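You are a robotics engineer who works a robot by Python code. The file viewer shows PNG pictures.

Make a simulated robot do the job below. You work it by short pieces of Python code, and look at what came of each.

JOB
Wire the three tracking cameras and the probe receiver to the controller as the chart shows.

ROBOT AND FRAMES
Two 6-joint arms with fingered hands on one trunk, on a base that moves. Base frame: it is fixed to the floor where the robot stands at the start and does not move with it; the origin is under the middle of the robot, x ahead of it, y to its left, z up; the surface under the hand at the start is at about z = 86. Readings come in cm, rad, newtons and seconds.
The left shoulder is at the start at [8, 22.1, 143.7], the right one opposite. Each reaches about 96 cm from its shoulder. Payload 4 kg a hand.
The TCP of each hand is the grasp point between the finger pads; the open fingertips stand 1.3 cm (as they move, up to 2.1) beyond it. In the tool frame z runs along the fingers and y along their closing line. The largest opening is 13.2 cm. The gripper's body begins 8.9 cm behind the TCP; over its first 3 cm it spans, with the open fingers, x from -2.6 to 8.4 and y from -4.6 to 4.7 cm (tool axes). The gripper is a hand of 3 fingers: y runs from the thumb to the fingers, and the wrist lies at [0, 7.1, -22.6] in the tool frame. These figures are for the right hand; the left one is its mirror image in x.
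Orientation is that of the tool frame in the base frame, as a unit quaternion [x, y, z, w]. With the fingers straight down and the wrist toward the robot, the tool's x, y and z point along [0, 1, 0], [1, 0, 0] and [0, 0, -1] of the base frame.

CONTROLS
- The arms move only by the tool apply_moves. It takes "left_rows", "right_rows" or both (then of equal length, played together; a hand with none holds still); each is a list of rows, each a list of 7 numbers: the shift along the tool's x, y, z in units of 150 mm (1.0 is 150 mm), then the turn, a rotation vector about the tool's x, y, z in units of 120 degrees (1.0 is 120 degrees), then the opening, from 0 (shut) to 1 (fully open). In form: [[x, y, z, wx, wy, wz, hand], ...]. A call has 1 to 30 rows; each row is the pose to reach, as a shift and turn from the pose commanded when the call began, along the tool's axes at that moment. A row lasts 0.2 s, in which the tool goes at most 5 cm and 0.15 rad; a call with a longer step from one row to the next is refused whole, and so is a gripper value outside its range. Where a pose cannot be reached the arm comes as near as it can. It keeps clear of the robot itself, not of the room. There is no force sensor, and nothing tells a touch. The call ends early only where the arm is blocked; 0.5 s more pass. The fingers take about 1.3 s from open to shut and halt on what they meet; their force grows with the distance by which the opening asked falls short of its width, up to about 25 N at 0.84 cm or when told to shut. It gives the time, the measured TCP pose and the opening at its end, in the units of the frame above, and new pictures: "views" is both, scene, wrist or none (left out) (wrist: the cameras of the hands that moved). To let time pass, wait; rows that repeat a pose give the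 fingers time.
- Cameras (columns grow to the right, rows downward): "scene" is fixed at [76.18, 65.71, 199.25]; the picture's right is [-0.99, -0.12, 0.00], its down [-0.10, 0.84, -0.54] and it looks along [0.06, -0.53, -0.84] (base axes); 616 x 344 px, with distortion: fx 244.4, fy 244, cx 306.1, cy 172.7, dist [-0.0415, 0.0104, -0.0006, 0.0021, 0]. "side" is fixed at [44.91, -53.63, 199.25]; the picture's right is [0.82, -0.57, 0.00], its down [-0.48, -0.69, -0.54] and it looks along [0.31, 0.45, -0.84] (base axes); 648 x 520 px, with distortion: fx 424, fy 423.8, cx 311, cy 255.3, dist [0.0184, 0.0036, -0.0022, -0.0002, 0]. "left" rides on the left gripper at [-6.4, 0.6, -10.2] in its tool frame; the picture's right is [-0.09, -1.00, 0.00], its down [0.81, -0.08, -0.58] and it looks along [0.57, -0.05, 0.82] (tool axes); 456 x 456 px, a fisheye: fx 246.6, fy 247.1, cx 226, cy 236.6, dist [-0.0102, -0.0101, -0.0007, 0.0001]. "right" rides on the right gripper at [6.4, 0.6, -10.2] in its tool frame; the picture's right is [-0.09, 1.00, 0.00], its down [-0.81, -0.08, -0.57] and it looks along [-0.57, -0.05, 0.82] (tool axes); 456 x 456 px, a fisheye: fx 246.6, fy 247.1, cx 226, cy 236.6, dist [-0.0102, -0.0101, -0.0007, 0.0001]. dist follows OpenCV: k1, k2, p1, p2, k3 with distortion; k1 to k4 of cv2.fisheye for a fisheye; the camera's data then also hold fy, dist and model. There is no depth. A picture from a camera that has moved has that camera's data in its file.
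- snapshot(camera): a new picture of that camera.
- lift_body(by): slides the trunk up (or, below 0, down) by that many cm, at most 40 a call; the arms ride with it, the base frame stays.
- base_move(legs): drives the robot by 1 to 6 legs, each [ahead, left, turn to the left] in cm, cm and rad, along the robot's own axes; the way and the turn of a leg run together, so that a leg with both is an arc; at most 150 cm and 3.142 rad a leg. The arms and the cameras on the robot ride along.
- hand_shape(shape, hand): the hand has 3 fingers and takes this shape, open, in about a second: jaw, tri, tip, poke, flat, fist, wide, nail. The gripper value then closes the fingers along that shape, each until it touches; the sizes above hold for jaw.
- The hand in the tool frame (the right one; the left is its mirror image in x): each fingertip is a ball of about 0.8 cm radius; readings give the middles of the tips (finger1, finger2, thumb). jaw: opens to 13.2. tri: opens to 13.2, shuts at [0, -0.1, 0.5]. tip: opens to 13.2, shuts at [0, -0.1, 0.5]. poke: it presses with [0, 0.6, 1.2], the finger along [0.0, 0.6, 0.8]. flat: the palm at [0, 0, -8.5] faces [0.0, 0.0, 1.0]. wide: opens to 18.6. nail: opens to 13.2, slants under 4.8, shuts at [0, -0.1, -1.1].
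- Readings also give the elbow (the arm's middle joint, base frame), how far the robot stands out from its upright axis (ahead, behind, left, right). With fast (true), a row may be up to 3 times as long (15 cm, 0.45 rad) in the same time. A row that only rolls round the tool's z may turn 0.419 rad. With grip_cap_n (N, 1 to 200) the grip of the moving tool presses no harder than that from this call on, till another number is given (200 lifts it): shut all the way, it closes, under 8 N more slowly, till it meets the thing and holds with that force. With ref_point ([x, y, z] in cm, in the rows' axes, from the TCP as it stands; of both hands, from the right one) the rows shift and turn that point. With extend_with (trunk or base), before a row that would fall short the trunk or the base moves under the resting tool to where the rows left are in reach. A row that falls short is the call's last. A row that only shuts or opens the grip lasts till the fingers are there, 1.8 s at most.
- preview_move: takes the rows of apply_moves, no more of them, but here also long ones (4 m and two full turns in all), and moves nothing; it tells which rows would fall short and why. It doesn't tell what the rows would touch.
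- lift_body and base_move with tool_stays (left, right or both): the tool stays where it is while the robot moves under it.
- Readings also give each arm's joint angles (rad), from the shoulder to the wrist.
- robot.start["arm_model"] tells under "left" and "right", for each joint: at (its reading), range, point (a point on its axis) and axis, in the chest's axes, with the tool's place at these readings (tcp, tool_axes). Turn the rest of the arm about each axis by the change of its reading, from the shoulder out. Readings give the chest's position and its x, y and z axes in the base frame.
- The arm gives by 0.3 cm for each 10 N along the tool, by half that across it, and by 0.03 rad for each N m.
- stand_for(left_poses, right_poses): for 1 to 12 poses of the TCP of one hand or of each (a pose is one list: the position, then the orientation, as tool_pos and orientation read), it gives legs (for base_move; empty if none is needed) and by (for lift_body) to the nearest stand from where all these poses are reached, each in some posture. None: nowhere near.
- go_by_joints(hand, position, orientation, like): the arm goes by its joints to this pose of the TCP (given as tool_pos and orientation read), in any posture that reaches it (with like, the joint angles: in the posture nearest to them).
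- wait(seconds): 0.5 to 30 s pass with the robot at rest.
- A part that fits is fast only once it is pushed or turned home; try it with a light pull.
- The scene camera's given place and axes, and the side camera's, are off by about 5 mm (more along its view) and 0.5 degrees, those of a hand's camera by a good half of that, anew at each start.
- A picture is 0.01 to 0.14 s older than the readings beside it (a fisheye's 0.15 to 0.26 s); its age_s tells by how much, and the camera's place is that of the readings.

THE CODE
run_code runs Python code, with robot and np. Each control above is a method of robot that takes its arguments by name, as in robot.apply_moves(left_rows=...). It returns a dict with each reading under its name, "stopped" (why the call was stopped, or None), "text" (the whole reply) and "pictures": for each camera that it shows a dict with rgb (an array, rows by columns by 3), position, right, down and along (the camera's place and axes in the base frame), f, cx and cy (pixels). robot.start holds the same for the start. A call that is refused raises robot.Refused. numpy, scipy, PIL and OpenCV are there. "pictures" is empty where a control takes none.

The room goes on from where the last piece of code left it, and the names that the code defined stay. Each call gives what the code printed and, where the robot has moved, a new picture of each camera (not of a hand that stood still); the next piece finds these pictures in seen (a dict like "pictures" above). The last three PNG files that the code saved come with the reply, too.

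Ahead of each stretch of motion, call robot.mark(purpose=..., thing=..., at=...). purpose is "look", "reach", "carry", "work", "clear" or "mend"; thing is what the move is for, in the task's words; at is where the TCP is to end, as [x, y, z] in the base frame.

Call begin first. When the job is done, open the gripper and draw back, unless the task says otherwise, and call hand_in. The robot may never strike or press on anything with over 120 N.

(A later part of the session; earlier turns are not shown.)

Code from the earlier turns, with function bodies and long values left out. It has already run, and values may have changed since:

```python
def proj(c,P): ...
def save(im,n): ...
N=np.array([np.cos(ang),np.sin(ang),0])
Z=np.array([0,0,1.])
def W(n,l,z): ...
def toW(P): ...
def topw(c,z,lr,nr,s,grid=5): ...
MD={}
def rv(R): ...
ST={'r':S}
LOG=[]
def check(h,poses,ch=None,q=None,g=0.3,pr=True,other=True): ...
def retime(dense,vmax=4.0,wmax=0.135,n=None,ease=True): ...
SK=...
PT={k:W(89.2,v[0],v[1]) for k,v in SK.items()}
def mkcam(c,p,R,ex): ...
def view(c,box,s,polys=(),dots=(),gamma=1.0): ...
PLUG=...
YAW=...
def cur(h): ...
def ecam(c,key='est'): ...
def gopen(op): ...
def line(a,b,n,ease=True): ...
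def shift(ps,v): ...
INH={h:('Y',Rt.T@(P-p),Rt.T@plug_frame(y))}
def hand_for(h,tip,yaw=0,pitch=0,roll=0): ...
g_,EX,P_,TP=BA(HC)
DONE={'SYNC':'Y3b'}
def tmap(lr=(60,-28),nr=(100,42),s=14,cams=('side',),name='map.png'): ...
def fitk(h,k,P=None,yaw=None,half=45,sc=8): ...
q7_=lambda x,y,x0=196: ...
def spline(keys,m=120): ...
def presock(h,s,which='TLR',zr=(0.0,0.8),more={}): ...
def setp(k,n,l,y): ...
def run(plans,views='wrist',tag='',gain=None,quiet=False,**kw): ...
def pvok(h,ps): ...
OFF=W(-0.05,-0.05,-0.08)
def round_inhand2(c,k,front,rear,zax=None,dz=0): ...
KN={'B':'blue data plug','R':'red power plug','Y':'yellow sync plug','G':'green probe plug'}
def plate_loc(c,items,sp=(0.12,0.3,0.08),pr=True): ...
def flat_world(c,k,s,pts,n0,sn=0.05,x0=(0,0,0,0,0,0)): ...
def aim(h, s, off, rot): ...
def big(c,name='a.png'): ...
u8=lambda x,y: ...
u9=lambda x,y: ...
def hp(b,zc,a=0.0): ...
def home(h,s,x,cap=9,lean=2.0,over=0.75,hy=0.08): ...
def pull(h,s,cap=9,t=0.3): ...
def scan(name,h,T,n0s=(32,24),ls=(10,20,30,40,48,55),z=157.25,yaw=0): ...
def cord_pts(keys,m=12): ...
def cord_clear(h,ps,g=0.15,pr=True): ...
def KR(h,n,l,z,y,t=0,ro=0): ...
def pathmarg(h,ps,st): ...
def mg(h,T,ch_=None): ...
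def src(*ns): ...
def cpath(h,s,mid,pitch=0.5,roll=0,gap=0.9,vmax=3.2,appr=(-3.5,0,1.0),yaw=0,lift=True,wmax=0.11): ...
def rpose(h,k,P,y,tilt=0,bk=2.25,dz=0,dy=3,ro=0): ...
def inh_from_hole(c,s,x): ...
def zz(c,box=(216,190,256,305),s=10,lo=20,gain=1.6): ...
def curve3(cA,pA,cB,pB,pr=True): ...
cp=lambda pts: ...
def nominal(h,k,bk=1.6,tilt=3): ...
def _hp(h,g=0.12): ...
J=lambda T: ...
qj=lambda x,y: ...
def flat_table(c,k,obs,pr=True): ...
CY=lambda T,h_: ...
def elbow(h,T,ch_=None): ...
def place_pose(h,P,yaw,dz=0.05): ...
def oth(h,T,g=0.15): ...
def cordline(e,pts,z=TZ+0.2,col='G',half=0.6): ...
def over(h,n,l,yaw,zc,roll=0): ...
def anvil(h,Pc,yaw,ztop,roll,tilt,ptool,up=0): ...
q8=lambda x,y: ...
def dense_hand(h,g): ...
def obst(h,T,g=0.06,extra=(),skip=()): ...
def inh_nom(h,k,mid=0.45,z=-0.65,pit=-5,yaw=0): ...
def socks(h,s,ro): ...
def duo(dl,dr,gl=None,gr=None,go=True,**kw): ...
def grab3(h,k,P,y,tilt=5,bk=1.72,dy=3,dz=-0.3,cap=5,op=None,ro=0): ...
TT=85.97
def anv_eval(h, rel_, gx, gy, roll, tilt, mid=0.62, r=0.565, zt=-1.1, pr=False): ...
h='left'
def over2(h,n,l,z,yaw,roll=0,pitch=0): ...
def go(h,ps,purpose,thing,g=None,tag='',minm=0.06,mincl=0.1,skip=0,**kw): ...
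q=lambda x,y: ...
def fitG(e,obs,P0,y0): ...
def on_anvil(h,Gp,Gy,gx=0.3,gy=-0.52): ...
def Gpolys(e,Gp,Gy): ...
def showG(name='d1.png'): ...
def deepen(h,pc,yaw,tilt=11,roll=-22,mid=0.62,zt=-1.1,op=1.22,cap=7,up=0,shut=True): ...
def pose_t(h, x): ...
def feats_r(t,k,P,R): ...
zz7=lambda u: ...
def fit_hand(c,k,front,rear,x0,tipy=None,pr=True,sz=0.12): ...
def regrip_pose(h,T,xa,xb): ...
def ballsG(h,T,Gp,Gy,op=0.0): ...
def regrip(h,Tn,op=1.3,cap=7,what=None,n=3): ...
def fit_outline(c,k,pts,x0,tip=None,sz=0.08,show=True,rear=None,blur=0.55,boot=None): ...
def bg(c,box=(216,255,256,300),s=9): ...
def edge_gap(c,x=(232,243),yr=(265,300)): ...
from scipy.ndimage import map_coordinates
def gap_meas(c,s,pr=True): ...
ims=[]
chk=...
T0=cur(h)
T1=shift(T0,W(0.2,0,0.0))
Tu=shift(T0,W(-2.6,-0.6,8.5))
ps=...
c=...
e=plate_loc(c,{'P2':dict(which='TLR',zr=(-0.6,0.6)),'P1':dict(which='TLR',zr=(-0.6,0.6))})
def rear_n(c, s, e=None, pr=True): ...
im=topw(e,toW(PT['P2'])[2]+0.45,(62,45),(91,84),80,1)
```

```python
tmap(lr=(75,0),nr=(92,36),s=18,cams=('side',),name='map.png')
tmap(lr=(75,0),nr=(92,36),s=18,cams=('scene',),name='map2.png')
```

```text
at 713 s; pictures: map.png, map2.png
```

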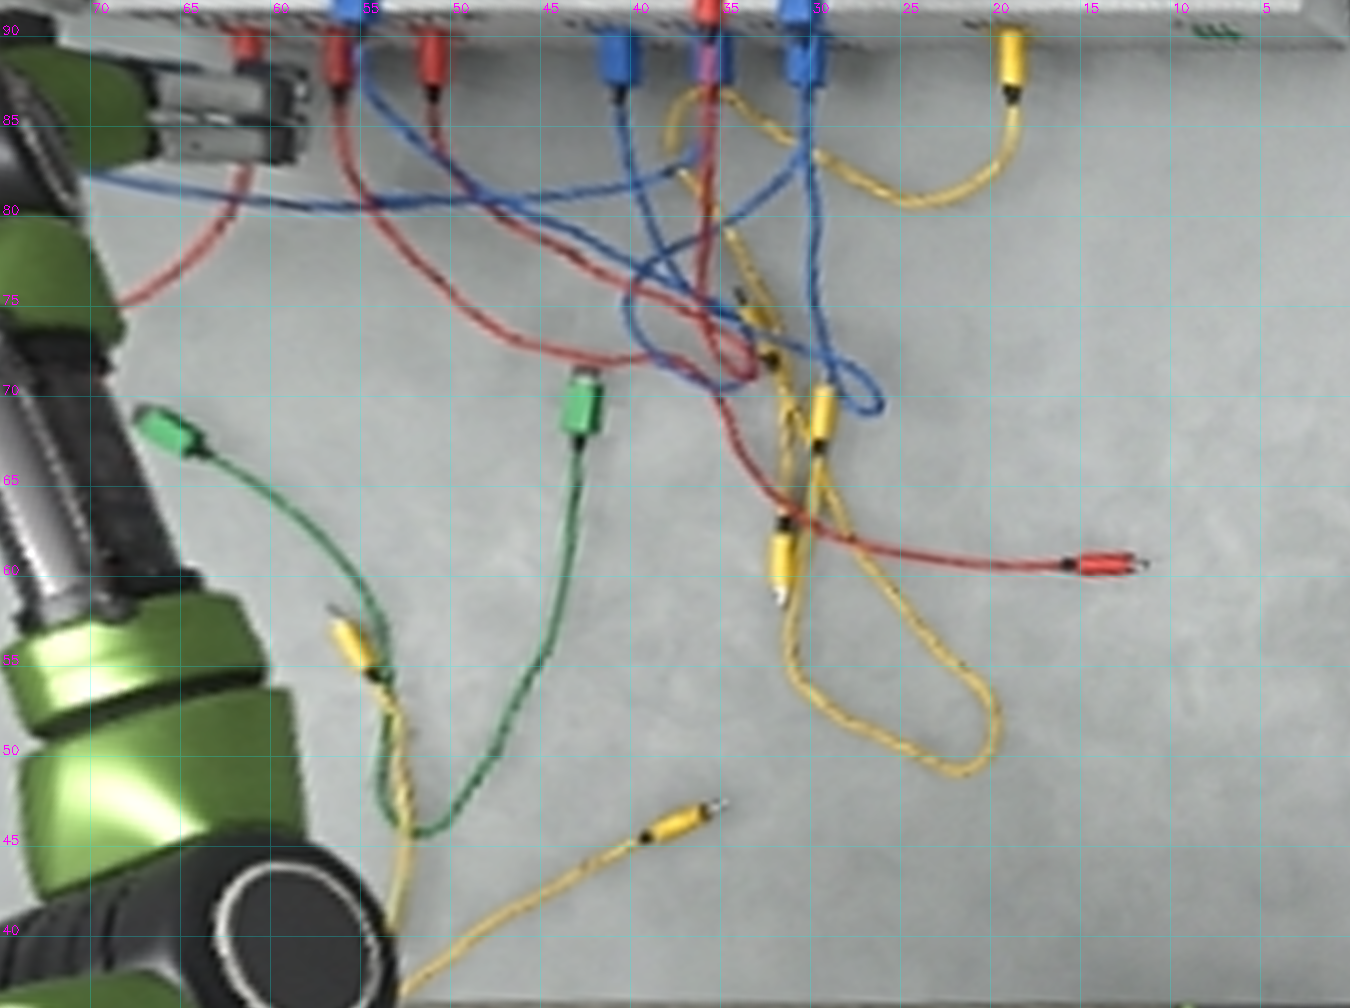

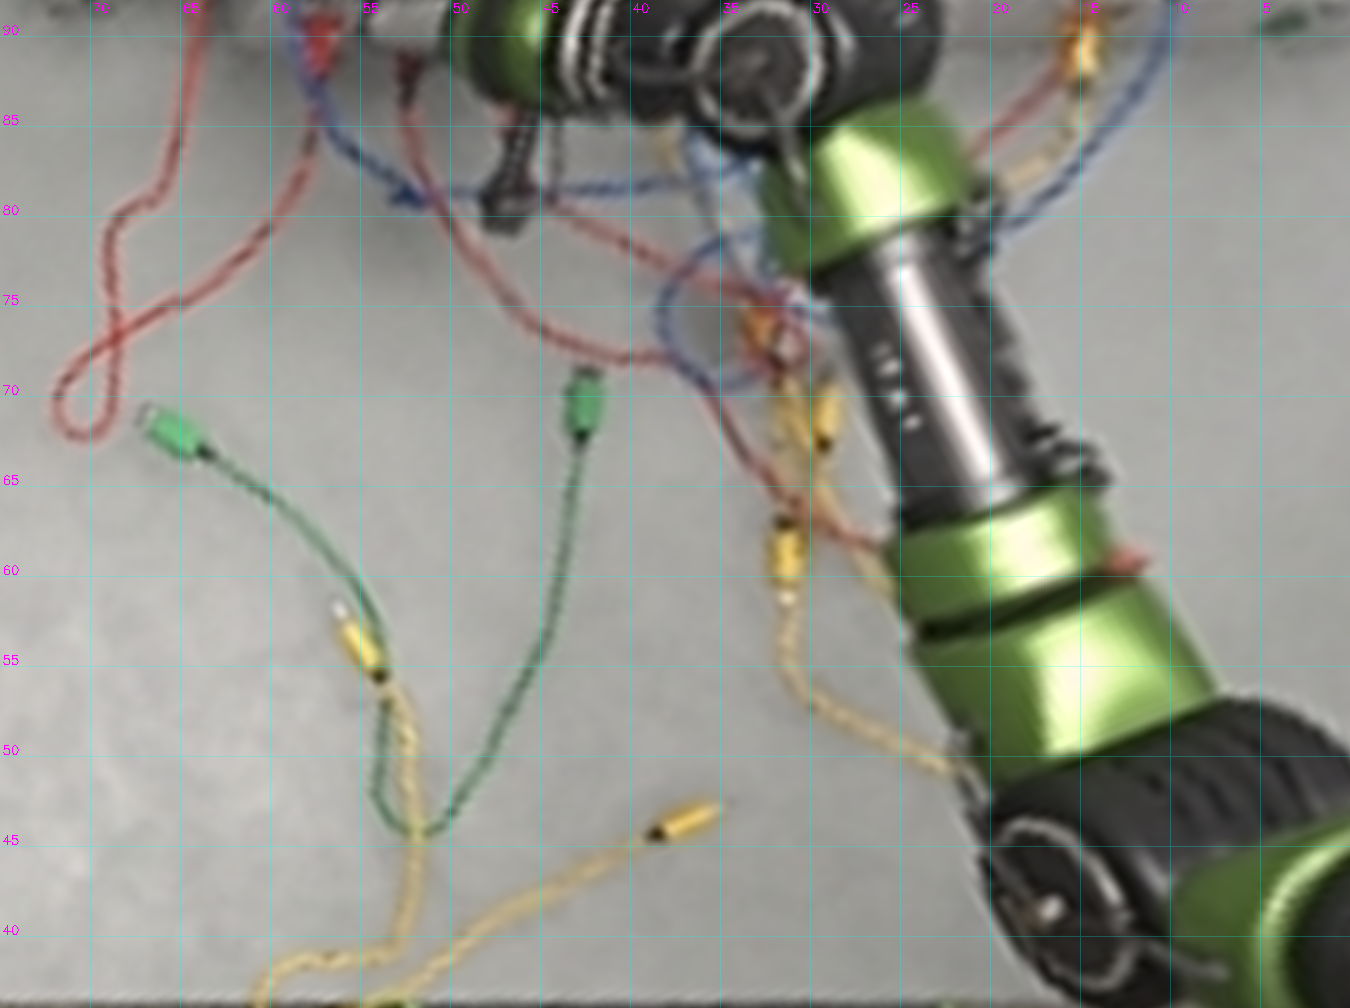

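```python
setp('R3b',60.75,13.75,-89); setp('Y2b',69.3,29.3,-5); setp('Y1a',56.1,55.4,33); setp('Ga',68.0,65.3,59)
for ro in(-10,0,10):
    T=rpose(h,'R3b',PT['R3b'],-89,5,1.72,-0.3,3,ro); print(ro,round(mg(h,T),2),elbow(h,T).round(0))
I0_=INH[h]
for x in[(0.62,-0.08,-1.15,8,6),(0.62,-0.08,-1.15,10,10),(0.6,-0.08,-1.18,13,15)]:
    INH[h]=('R',*pose_t(h,x))
    for ro in(-15,-20,-25,-30):
        T=hand_for(h,PT['BPWR']+0.85*N,0,0,ro); print(x[3:],ro,obst(h,T),round(mg(h,T),2))
INH[h]=I0_
T=KR(h,69.3,43.1,87.3,-5,11,-22); print(mg(h,T),elbow(h,T))
```

```text
-10 0.57 [ 30.  34. 120.]
0 0.8 [ 29.  36. 121.]
10 0.77 [ 28.  38. 121.]
(8, 6) -15 {'tip': 0.15, 'face': 0.1, 'lens': -0.19, 'BDATA': 0.2} 0.57
(8, 6) -20 {'tip': 0.15, 'face': -0.11, 'lens': 0.03, 'BDATA': 0.48} 0.56
(8, 6) -25 {'tip': 0.15, 'face': -0.13, 'lens': 0.38, 'BDATA': 0.72} 0.55
(8, 6) -30 {'tip': 0.15, 'face': -0.13, 'lens': 0.8, 'BDATA': 0.97} 0.54
(10, 10) -15 {'tip': 0.2, 'face': 0.41, 'lens': 0.19, 'BDATA': 0.18} 0.64
(10, 10) -20 {'tip': 0.2, 'face': 0.41, 'lens': 0.35, 'BDATA': 0.47} 0.63
(10, 10) -25 {'tip': 0.2, 'face': 0.41, 'lens': 0.62, 'BDATA': 0.71} 0.61
(10, 10) -30 {'tip': 0.2, 'face': 0.36, 'lens': 0.97, 'BDATA': 0.96} 0.6
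(13, 15) -15 {'tip': 0.24, 'face': 0.37, 'lens': 0.71, 'BDATA': 0.11} 0.74
(13, 15) -20 {'tip': 0.24, 'face': 0.37, 'lens': 0.81, 'BDATA': 0.4} 0.72
(13, 15) -25 {'tip': 0.24, 'face': 0.37, 'lens': 0.98, 'BDATA': 0.65} 0.71
(13, 15) -30 {'tip': 0.24, 'face': 0.37, 'lens': 1.23, 'BDATA': 0.9} 0.69
0.9057589471810026 [ 35.54008108  30.8894834  119.78527709]
at 713 s; pictures: none, as the robot has not moved
```

```python
k='R3b'; Tg=rpose(h,k,PT[k]-OFF,YAW[k],tilt=5,bk=1.72,dz=2.0)
keys=[cur(h),KR(h,76,50,100.5,-20,14,-3),KR(h,66,40,100,-42,10,0),KR(h,61,24,95,-75,6,0),Tg]
ps=retime(spline(keys),4.0); cc=cord_clear(h,ps,g=0.17)
if min(v[0] for v in cc.values())>1.0:
    r=go(h,ps,'reach','red power plug',g=gopen(2.1),tag='preR3b')
    if r: P,y=fitk(h,k); print(toW(P).round(2),y)
```

```text
{'B1': (4.6, 0, 3), 'B2': (3.7, 10, 13), 'B3': (3.2, 0, 15), 'R2': (8.0, 0, 6)} of 16
left {'n': 16, 'marg': np.float64(0.48), 'at': 8, 'jstep': np.float64(0.15), 'clear': (2.1, 8, 6), 'cat': 15, 'other': np.float64(22.8), 'qend': [-0.66, -0.35, 1.72, -0.47, -0.8, -2.25]}
preview: every row is in reach
left W [60.86 14.03 88.01] err [ 0.07 -0.03 -0.04] [ 0.3 -0.2  0.1] open 2.04  t 717.2
plug moved by [-0.14  0.11] yaw -89.3 rms 0.217 1113
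crop origin 185 169 scale 8
[60.66 13.91 86.79] -89.26722174362968
at 717 s; pictures: scene, left, side, d1.png
```

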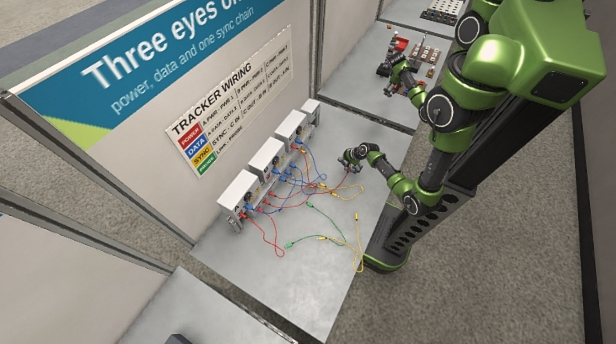

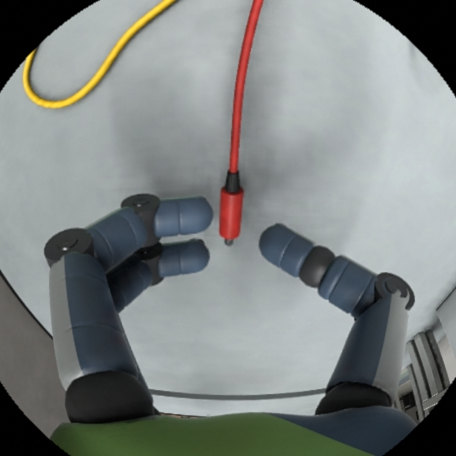

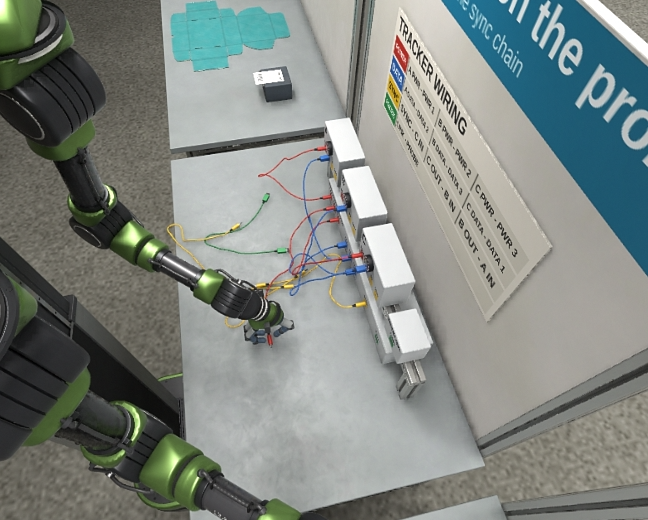

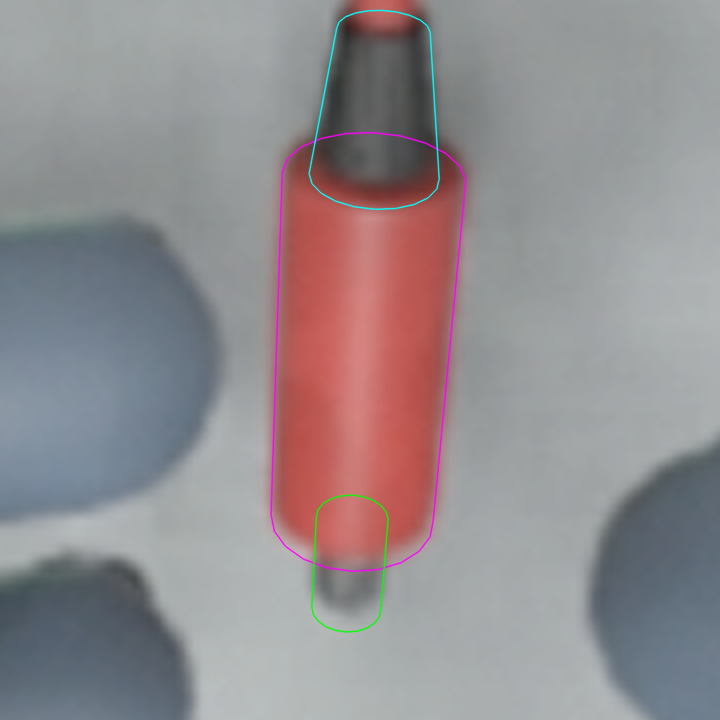

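```python
cg=grab3(h,'R3b',P,y,bk=1.68,dz=-0.33)
```

```text
preview: every row is in reach
left W [60.69 14.13 85.93] err [0.04 0.   0.21] [-0.3 -0.1  0. ] open 2.07  t 718.3
left W [60.83 14.18 85.83] err [0.18 0.05 0.11] [-0.3  0.   0.1] open 0.87 [[-1.16, 1.05, -1.06], [1.24, 1.16, -1.12], [0.01, -1.29, -1.31]] t 719.6
at 720 s; pictures: scene, left, side, d1.png
```

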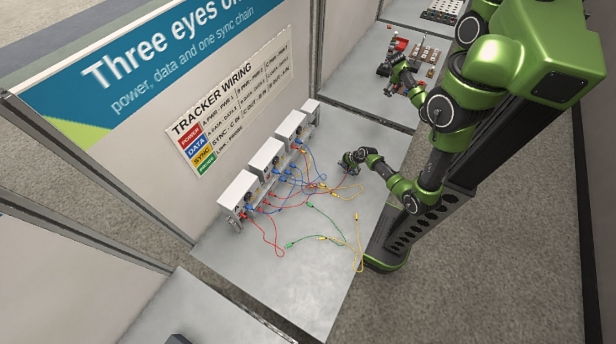

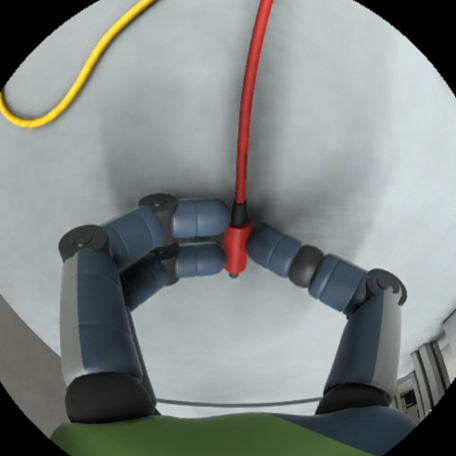

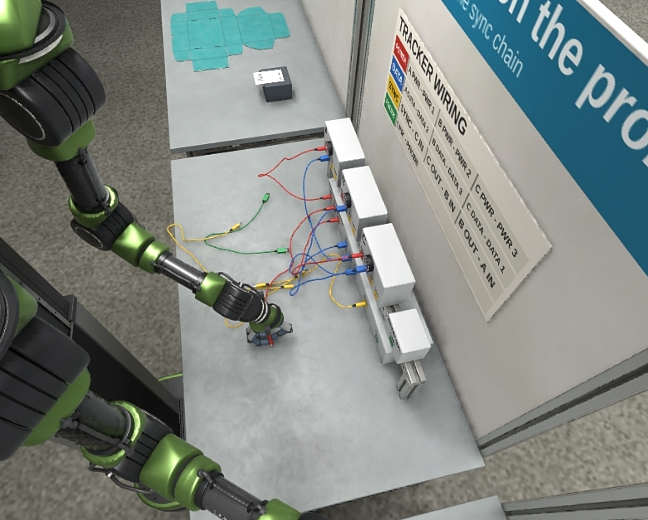

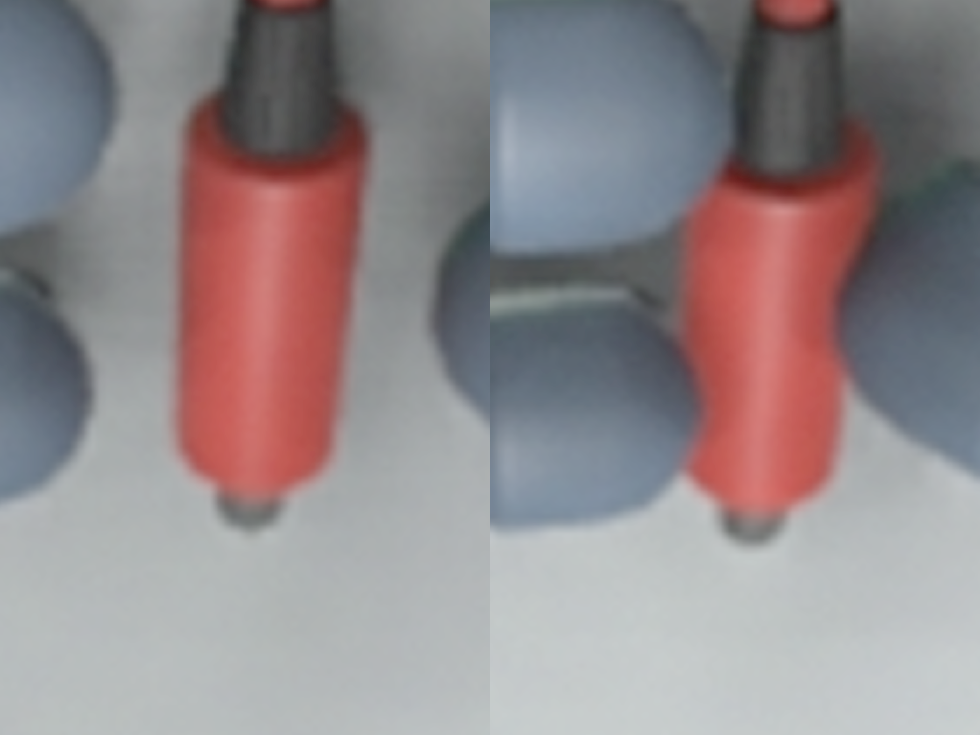

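```python
INH[h]=round_inhand2(cg,'R',q7_(760,510),q7_(790,193),dz=-0.17)
T0=cur(h); pre=[shift(T0,Z*z) for z in (0.25,0.7,1.4)]
keys=[pre[-1],over2(h,58.5,17,91,-86,0),over2(h,54.5,26,94.5,-70,-2),over2(h,54,37,95,-42,-8),over2(h,58,43.5,92.5,-14,-17),over2(h,63,43.7,89.0,-5,-22)]
ps=pre+retime(spline(keys),3.0,0.11); print(len(ps),[elbow(h,p)[:2].round(0).tolist() for p in ps[::3]]); cord_clear(h,ps)
r=go(h,ps,'carry','red power plug onto the flat green plug for a deeper grip',tag='overGb',skip=3,grip_cap_n=5)
if r: save(view(ST[h],(176,190,296,340),7,gamma=0.6),'d1.png')
```

```text
len 2.78 mid [ 0.69 -0.17 -0.65] front [ 2.04 -0.23 -0.52] dir [ 0.995 -0.046  0.092]
22 [[28.0, 36.0], [27.0, 37.0], [21.0, 39.0], [15.0, 35.0], [16.0, 25.0], [21.0, 23.0], [27.0, 25.0], [31.0, 28.0]]
{'B1': (11.8, 21, 1), 'B2': (6.4, 8, 15), 'B3': (16.0, 21, 15), 'R2': (12.0, 21, 1)} of 22
left {'n': 19, 'marg': np.float64(0.39), 'at': 10, 'jstep': np.float64(0.18), 'clear': (1.7, 8, 6), 'cat': 0, 'other': np.float64(23.2), 'qend': [0.54, -0.22, 1.66, -0.21, -1.18, -2.14]}
preview: left hand would fall short: row 14, 15, 16, 17, 18, 19, 20, 21, 22 (row 14: the arm would meet the robot's body; short by 2.0 cm and 0.122 rad; another posture of the arm reaches the last pose; with extend_with the robot looks for a place from which the rows are in reach)
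NOT RUN
[([61.0, 14.0, 86.0], 0.78), ([61.0, 14.0, 87.0], 0.76), ([59.0, 16.0, 89.0], 0.73), ([57.0, 20.0, 92.0], 0.6), ([54.0, 26.0, 94.0], 0.49), ([53.0, 31.0, 94.0], 0.44), ([53.0, 35.0, 95.0], 0.4), ([54.0, 39.0, 94.0], 0.41), ([55.0, 41.0, 93.0], 0.51), ([58.0, 43.0, 92.0], 0.67), ([62.0, 44.0, 89.0], 0.82)]
at 720 s; pictures: scene, side
```

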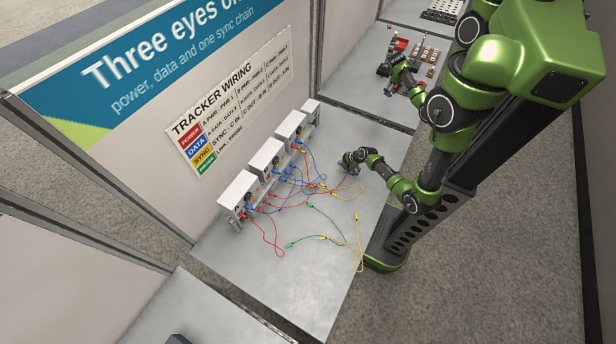

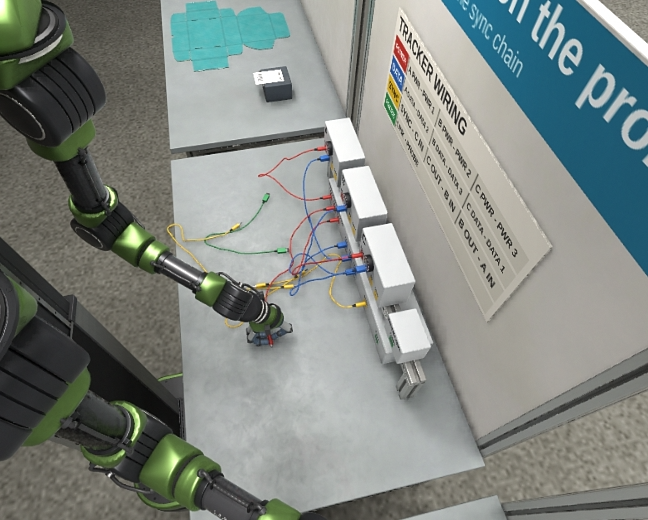

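```python
for n_,ro,pit in((56,-22,-4),(57,-20,-3),(55,-26,-6),(58,-18,0)):
    keys=[pre[-1],over2(h,59,17,90.5,-86,-6),over2(h,n_+0.5,26,93.5,-70,ro+4,pit/2),over2(h,n_,37,94,-42,ro,pit),over2(h,59,43.3,92,-14,-22,pit/2),over2(h,63,43.7,89.0,-5,-22)]
    ps=pre+retime(spline(keys),3.0,0.11); print(n_,ro,pit,[elbow(h,p)[:2].round(0).tolist() for p in ps[6::2]],check(h,ps[3:],pr=False)['marg']); pvok(h,ps)
```

```text
56 -22 -4 [[23.0, 35.0], [22.0, 32.0], [22.0, 29.0], [24.0, 27.0], [26.0, 26.0], [28.0, 26.0], [30.0, 27.0], [31.0, 28.0]] 0.29
preview: every row is in reach
57 -20 -3 [[23.0, 35.0], [22.0, 32.0], [22.0, 29.0], [24.0, 27.0], [26.0, 26.0], [28.0, 26.0], [30.0, 27.0], [31.0, 28.0]] 0.31
preview: every row is in reach
55 -26 -6 [[24.0, 36.0], [23.0, 33.0], [23.0, 30.0], [24.0, 27.0], [26.0, 26.0], [27.0, 26.0], [29.0, 27.0], [31.0, 28.0]] 0.27
preview: every row is in reach
58 -18 0 [[23.0, 35.0], [22.0, 32.0], [22.0, 29.0], [24.0, 26.0], [26.0, 26.0], [27.0, 26.0], [30.0, 27.0], [31.0, 28.0]] 0.29
preview: every row is in reach
at 720 s; pictures: scene, side
```

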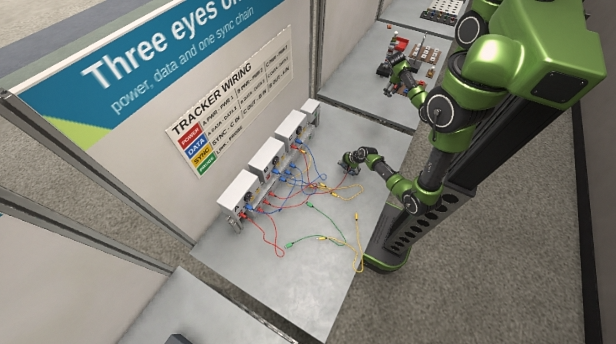

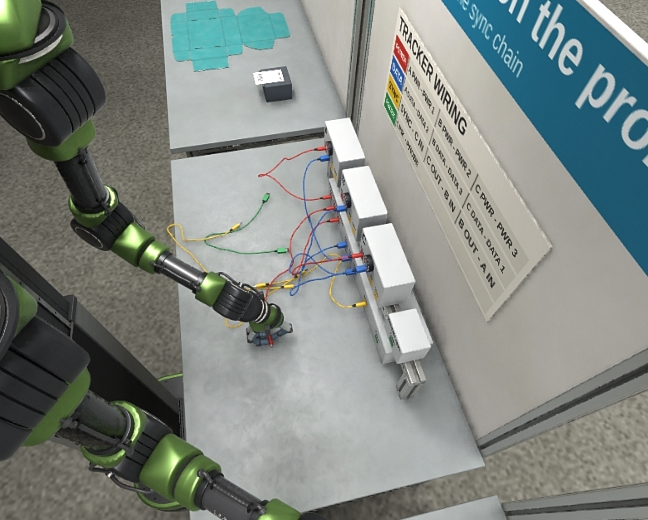

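```python
n_,ro,pit=56,-24,-5
keys=[pre[-1],over2(h,59,17,90.5,-86,-6),over2(h,n_+0.5,26,93.5,-70,ro+4,pit/2),over2(h,n_,37,94,-42,ro,pit),over2(h,59,43.3,92,-14,-22,pit/2),over2(h,63,43.7,89.0,-5,-22)]
ps=pre+retime(spline(keys),2.8,0.1)
r=go(h,ps,'carry','red power plug onto the flat green plug for a deeper grip',tag='overGb',skip=3,grip_cap_n=5)
if r: save(view(ST[h],(176,190,296,340),7,gamma=0.6),'d1.png')
```

```text
left {'n': 20, 'marg': np.float64(0.28), 'at': 9, 'jstep': np.float64(0.12), 'clear': (1.6, 8, 6), 'cat': 0, 'other': np.float64(23.4), 'qend': [0.54, -0.22, 1.66, -0.21, -1.18, -2.14]}
preview: every row is in reach
left W [62.46 43.47 88.36] err [ 0.13  0.1  -0.03] [-0.2  0.3 -0.2] open 0.61 [[-1.16, 1.05, -1.06], [1.24, 0.95, -1.08], [0.01, -1.24, -1.23]] t 724.8
at 725 s; pictures: scene, left, side, d1.png
```

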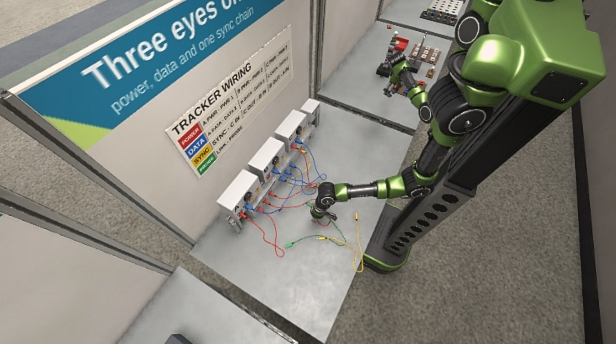

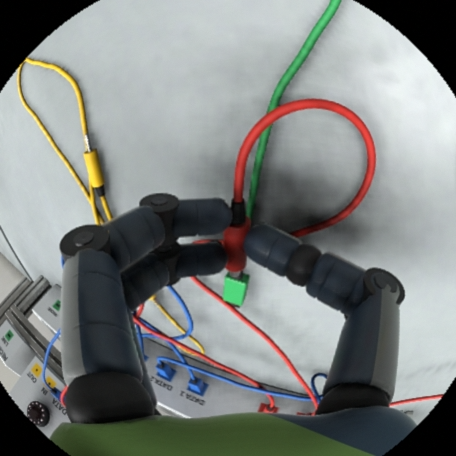

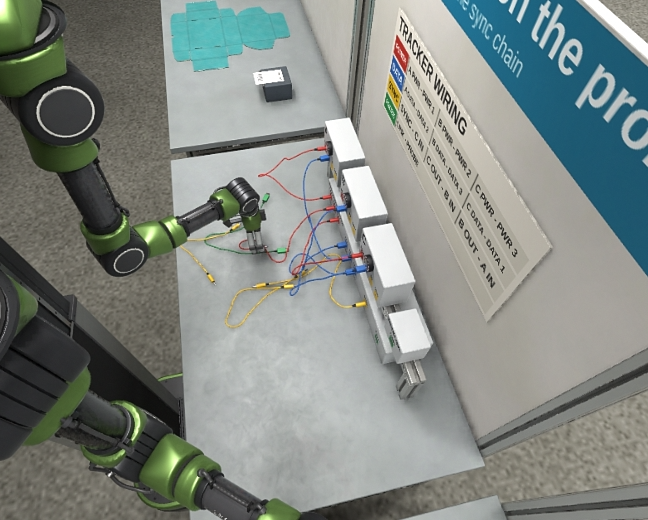

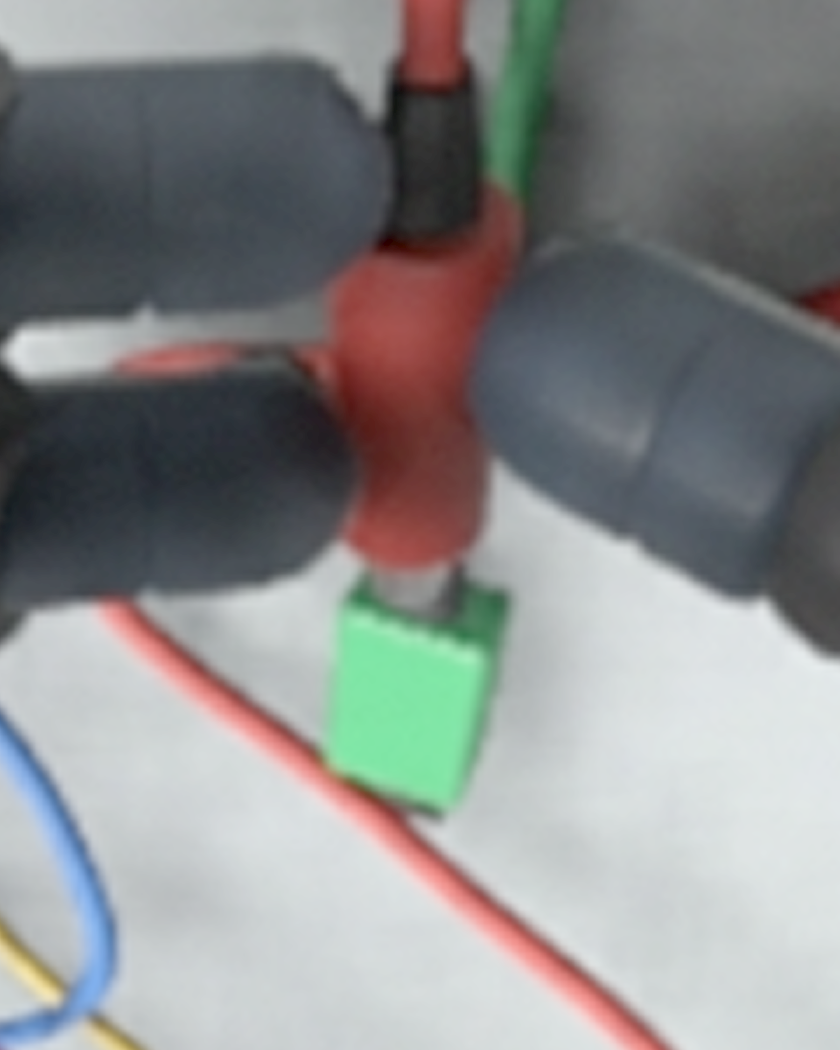

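```python
c=ST[h]; e=mkcam(c,*c['meas'],EX[h])
Gp,Gy=fitG(e,{'rr':q(340,603),'rl':q(489,655),'fl':q(455,806),'fr':q(326,762),'bl':q(511,592)},(69.3,42.6),-5)
xh=fit_hand(c,'R',(412-140,565-70),(432-140,254-70),(0.67,-0.15,-0.56,2,5),sz=0.04); INH[h]=('R',*pose_t(h,xh))
pc_=on_anvil(h,Gp,Gy,0.25,-0.55); Ts=over2(h,*pc_,TT+0.82+0.565+0.0,Gy,-22)
T0=cur(h); ps=retime(spline([T0,shift(Ts,W(-1.0,0.1,1.0)),shift(Ts,Z*0.3),Ts]),1.6)
r=go(h,ps,'carry','red power plug onto the flat green plug for a deeper grip',tag='seat',mincl=-0.5,grip_cap_n=5,gain=0)
showG()
```

```text
G at [69.53 42.68 -6.16  0.02] res [ 0.6  0.3 -0.9 -0.1 -0.1 -0.4  0.6 -0.6 -0.1  0.5  0.3]
in hand: mid 0.62 y -0.14 z -0.56 yaw 3.8 tilt 7.0
left {'n': 7, 'marg': np.float64(0.82), 'at': 0, 'jstep': np.float64(0.04), 'clear': (0.4, 8, 12), 'cat': 6, 'other': np.float64(28.1), 'qend': [0.45, -0.08, 1.49, -0.22, -1.12, -2.05]}
preview: every row is in reach
left W [68.9  43.01 86.93] err [0.14 0.02 0.12] [-0.  -0.2  0.4] open 0.61 [[-1.16, 1.05, -1.06], [1.16, 1.07, -1.09], [0.01, -1.24, -1.23]] t 726.7
at 727 s; pictures: scene, left, side, d1.png
```

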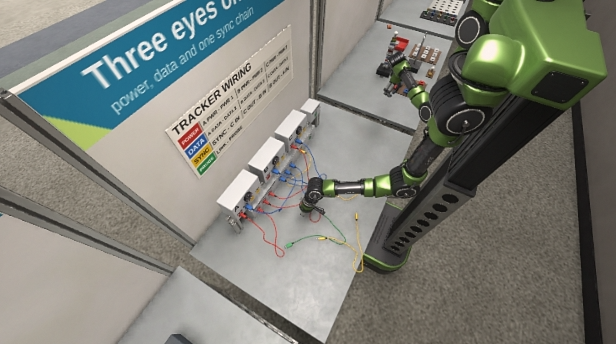

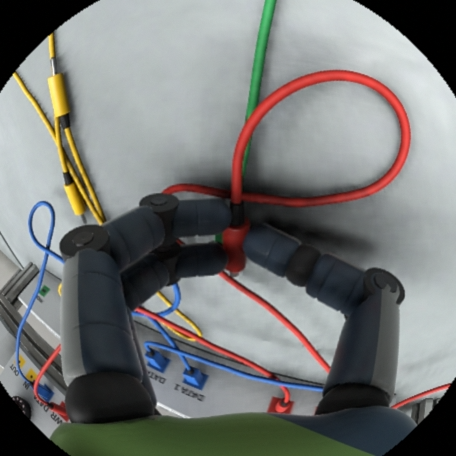

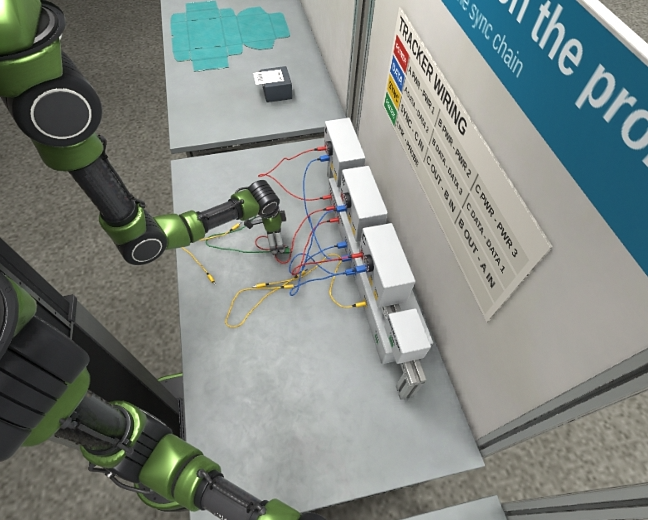

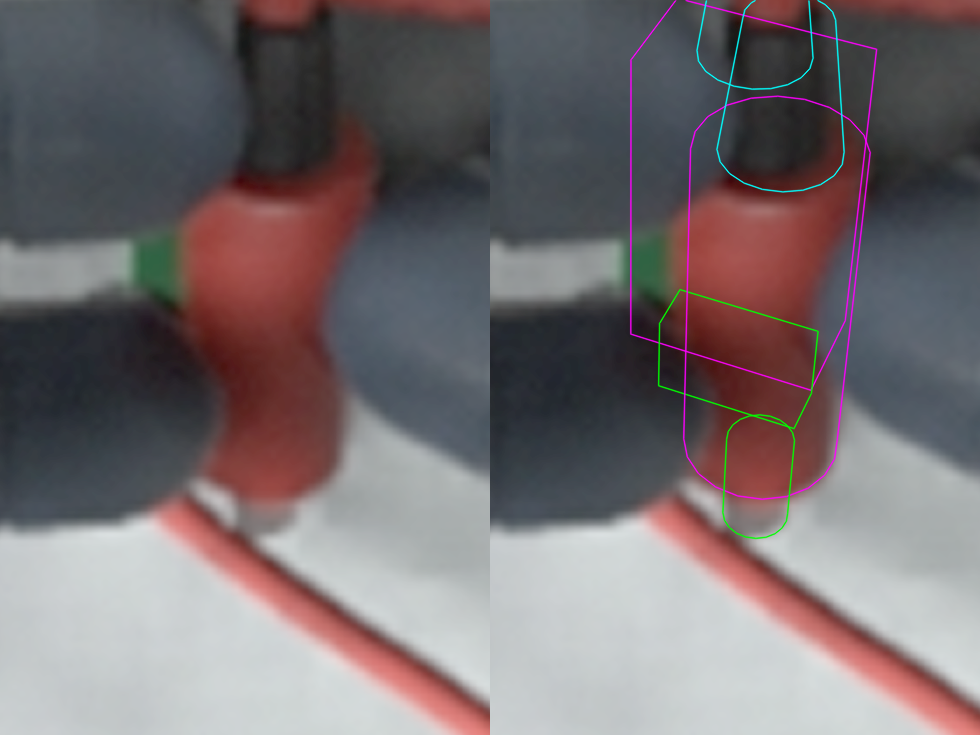

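```python
def deepen(h,pc,yaw,tilt=10,roll=-22,mid=0.62,zt=-1.1,op=1.42,cap=7,up=0,hold=1.03):
    s=1 if h=='left' else -1; T0=cur(h); Tf=anvil(h,W(*pc,0),yaw,TT+0.82,roll*s,tilt,(mid*s,-0.05,zt),up)
    print('move',toW(Tf[0]-T0[0]).round(2),'tool',(T0[1].T@(Tf[0]-T0[0])).round(2),'turn',np.degrees(T0[1].T@rv(Tf[1]@T0[1].T)).round(1))
    robot.mark(purpose='reach',thing='deeper grip on the '+KN[INH[h][0]],at=Tf[0].tolist())
    r=run({h:([T0,T0]+line(T0,Tf,3),gopen(op))},tag='loose',gain=0,grip_cap_n=cap); cd=ST[h]
    if hold and not r['bad']: r=run({h:([Tf]*2,gopen(hold))},tag='hold',grip_cap_n=cap,gain=0)
    save(np.hstack([view(x,(196,200,266,305),7,gamma=0.6) for x in (cd,ST[h])]),'d1.png'); print(ST['r'][h+'_fingertips']); return ST[h]
cg=deepen(h,pc_,Gy,hold=1.0)
```

```text
move [ 0.12 -0.18 -0.54] tool [ 0.06 -0.05  0.57] turn [ 0.1  3.  -3.8]
left W [68.9  42.84 86.44] err [0.03 0.03 0.17] [-0.2  0.   0.1] open 1.49  t 728.9
left W [68.84 42.83 86.17] err [-0.03  0.02 -0.1 ] [-0.3 -0.   0. ] open 1.27  t 729.7
[[-1.17, 1.3, -1.22], [1.15, 1.28, -1.17], [0.01, -1.27, -1.34]]
at 730 s; pictures: scene, left, side, d1.png
```

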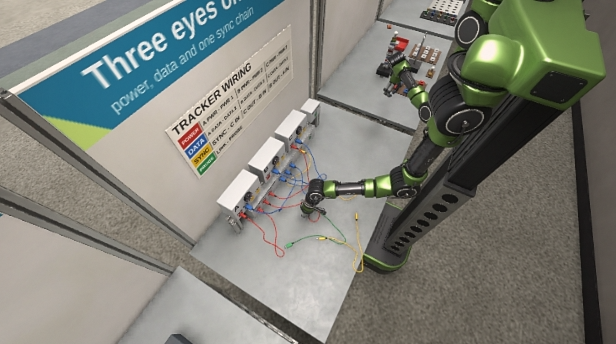

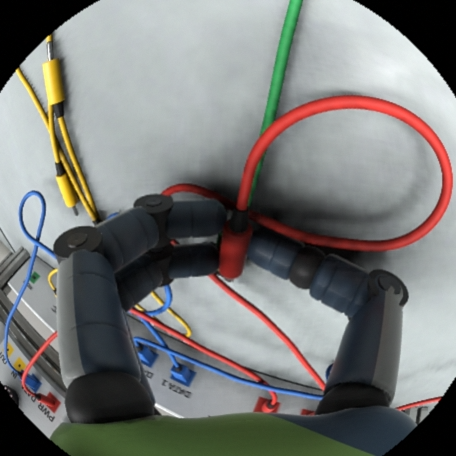

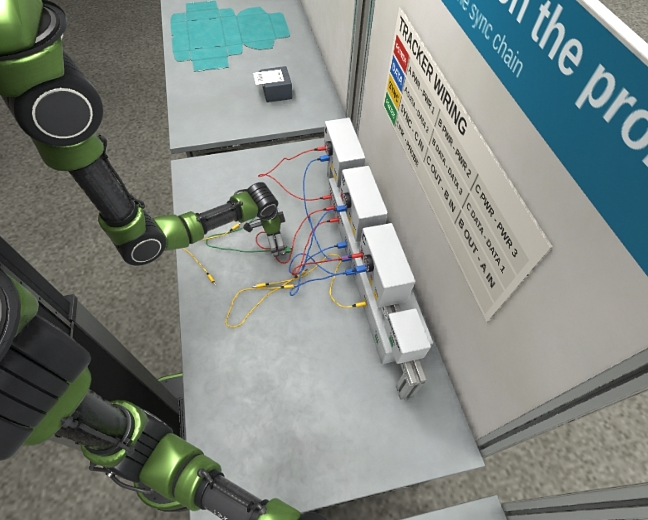

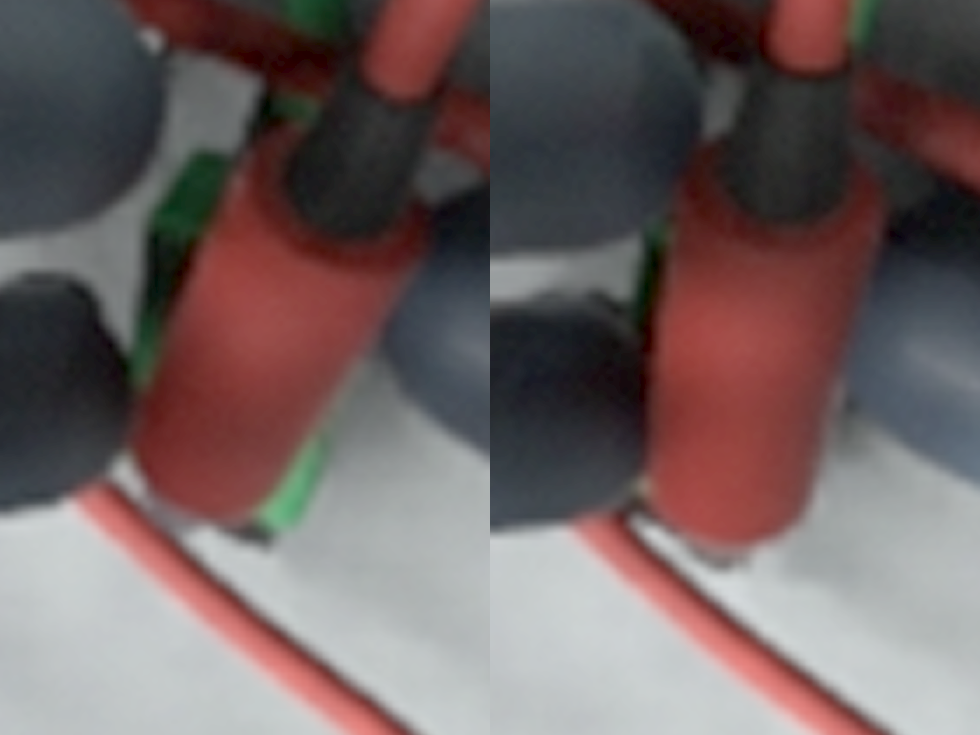

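```python
s='BPWR'; T0=cur(h); pre=[shift(T0,W(0,0.05,0.15)),shift(T0,W(0,0.12,0.6)),shift(T0,W(0,0.15,1.3))]
robot.mark(purpose='carry',thing='red power plug to B PWR',at=W(86,46.65,102).tolist())
r=run({h:(pre+[pre[-1]],[gopen(1.0)]*3+[0])},tag='lift',gain=0,grip_cap_n=7); c=ST[h]
save(np.hstack([view(x,(196,200,266,305),7,gamma=0.5) for x in (cg,c)]),'d1.png')
```

```text
left W [68.85 42.91 87.57] err [-0.02 -0.05  0.  ] [-0.3 -0.   0. ] open 0.91 [[-1.16, 1.15, -1.1], [1.27, 1.29, -1.08], [-0.02, -1.33, -1.18]] t 731.5
at 732 s; pictures: scene, left, side, d1.png
```

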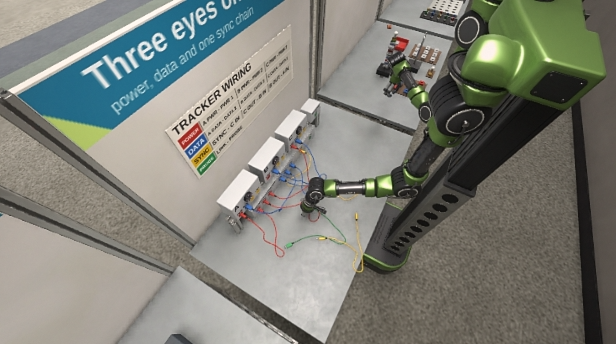

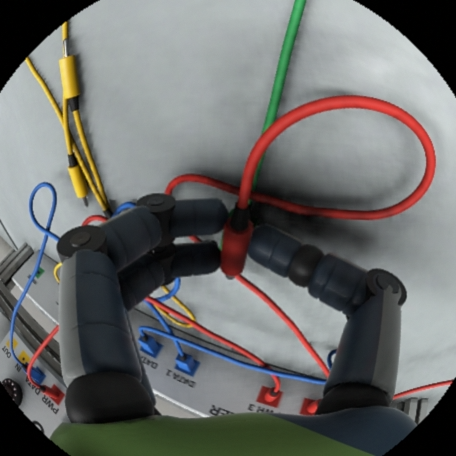

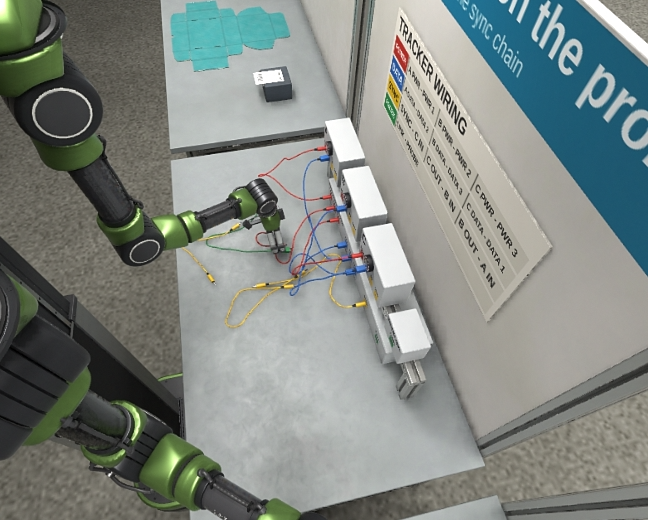

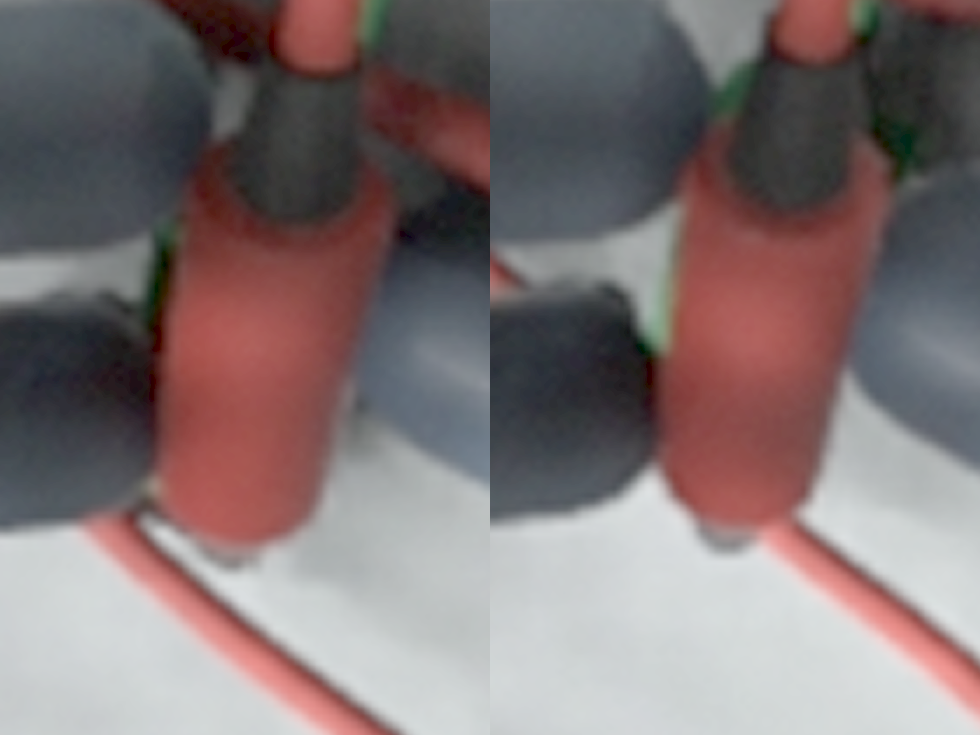

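```python
for z0 in(-1.05,-1.2):
    xh=fit_outline(c,'R',[(190,190),(178,300),(168,450),(185,505),(235,533),(290,528),(325,490),(362,310),(400,190),(375,145),(225,125)],(0.5,-0.1,z0,-4,10),tip=(232,553),rear=(298,228),sz=0.03)
    INH[h]=('R',*pose_t(h,xh))
    for ro in(-20,-26):
        T=hand_for(h,PT['BPWR']+0.85*N,0,0,ro); print(ro,obst(h,T),round(mg(h,T),2))
```

```text
in hand: mid 0.44 y -0.03 z -1.10 yaw -0.6 tilt 7.5 res [-0.7 -0.5  0.7  0.2 -0.4 -0.5  0.1  0.7 -1.1 -0.8 -0.6  0.5  0.  -0.
 -1.5 -0.6 -0. ]
-20 {'tip': -0.23, 'face': -0.2, 'lens': -0.12, 'BDATA': 0.37} 0.49
-26 {'tip': -0.23, 'face': -0.2, 'lens': 0.42, 'BDATA': 0.66} 0.48
in hand: mid 0.34 y -0.02 z -1.23 yaw -0.4 tilt 8.6 res [-0.5 -0.3  0.9  0.3 -0.3 -0.4  0.2  0.9 -0.9 -0.6 -0.5  0.5 -0.1 -0.
 -1.3 -0.3 -0. ]
-20 {'tip': -0.34, 'face': -0.29, 'lens': -0.12, 'BDATA': 0.22} 0.51
-26 {'tip': -0.34, 'face': -0.29, 'lens': 0.39, 'BDATA': 0.53} 0.5
at 732 s; pictures: d2.png
```

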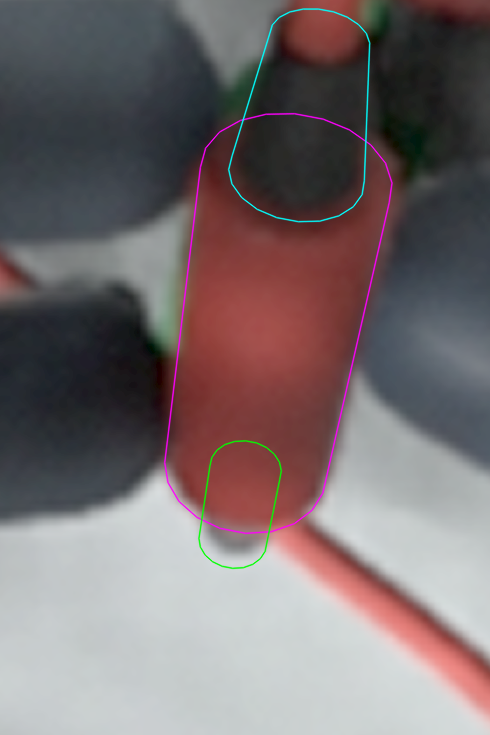

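```python
xh=np.array([0.41,-0.03,-1.14,0,8]); INH[h]=('R',*pose_t(h,xh))
Tp=hand_for(h,PT[s]-0.9*N-OFF,0,1.0,-24); T0=cur(h)
keys=[T0,over2(h,70,45,93,-5,-22,2),over2(h,75,47.5,100.5,-2,-24,3),shift(Tp,W(-3.5,0.3,0.9)),Tp]
ps=retime(spline(keys),3.0,0.11); cc=cord_clear(h,ps,g=0.08); print([min(obst(h,p).values()) for p in ps[-4:]])
r=go(h,ps,'carry','red power plug to B PWR',g=0,tag='preBPWR',grip_cap_n=8)
if r: c=presock(h,s)
```

```text
{'B1': (1.2, 11, 7), 'B2': (8.8, 0, 9), 'B3': (7.8, 6, 15), 'R2': (6.3, 0, 1)} of 12
[4.57, 2.37, 1.15, 0.88]
left {'n': 12, 'marg': np.float64(0.44), 'at': 8, 'jstep': np.float64(0.09), 'clear': (0.7, 5, 3), 'cat': 11, 'other': np.float64(30.0), 'qend': [0.37, 0.34, 1.39, -0.22, -1.52, -1.87]}
preview: every row is in reach
left W [ 85.76  46.3  101.81] err [-0.2   0.1  -0.03] [-0.2  0.1 -0.2] open 0.86 [[-1.16, 1.15, -1.1], [1.2, 1.23, -1.06], [-0.02, -1.33, -1.18]] t 734.5
loc-cmd [-0.12 -0.06 -0.12] loc-meas [-0.02 -0.11 -0.1 ] res {'T': 0.0, 'L': 0.01, 'R': 0.01}
tip-socket [-1.07  0.04 -0.06] yaw -0.2 pitch 0.9 roll -24.1 lean 8.8
at 735 s; pictures: scene, left, side, d1.png
```

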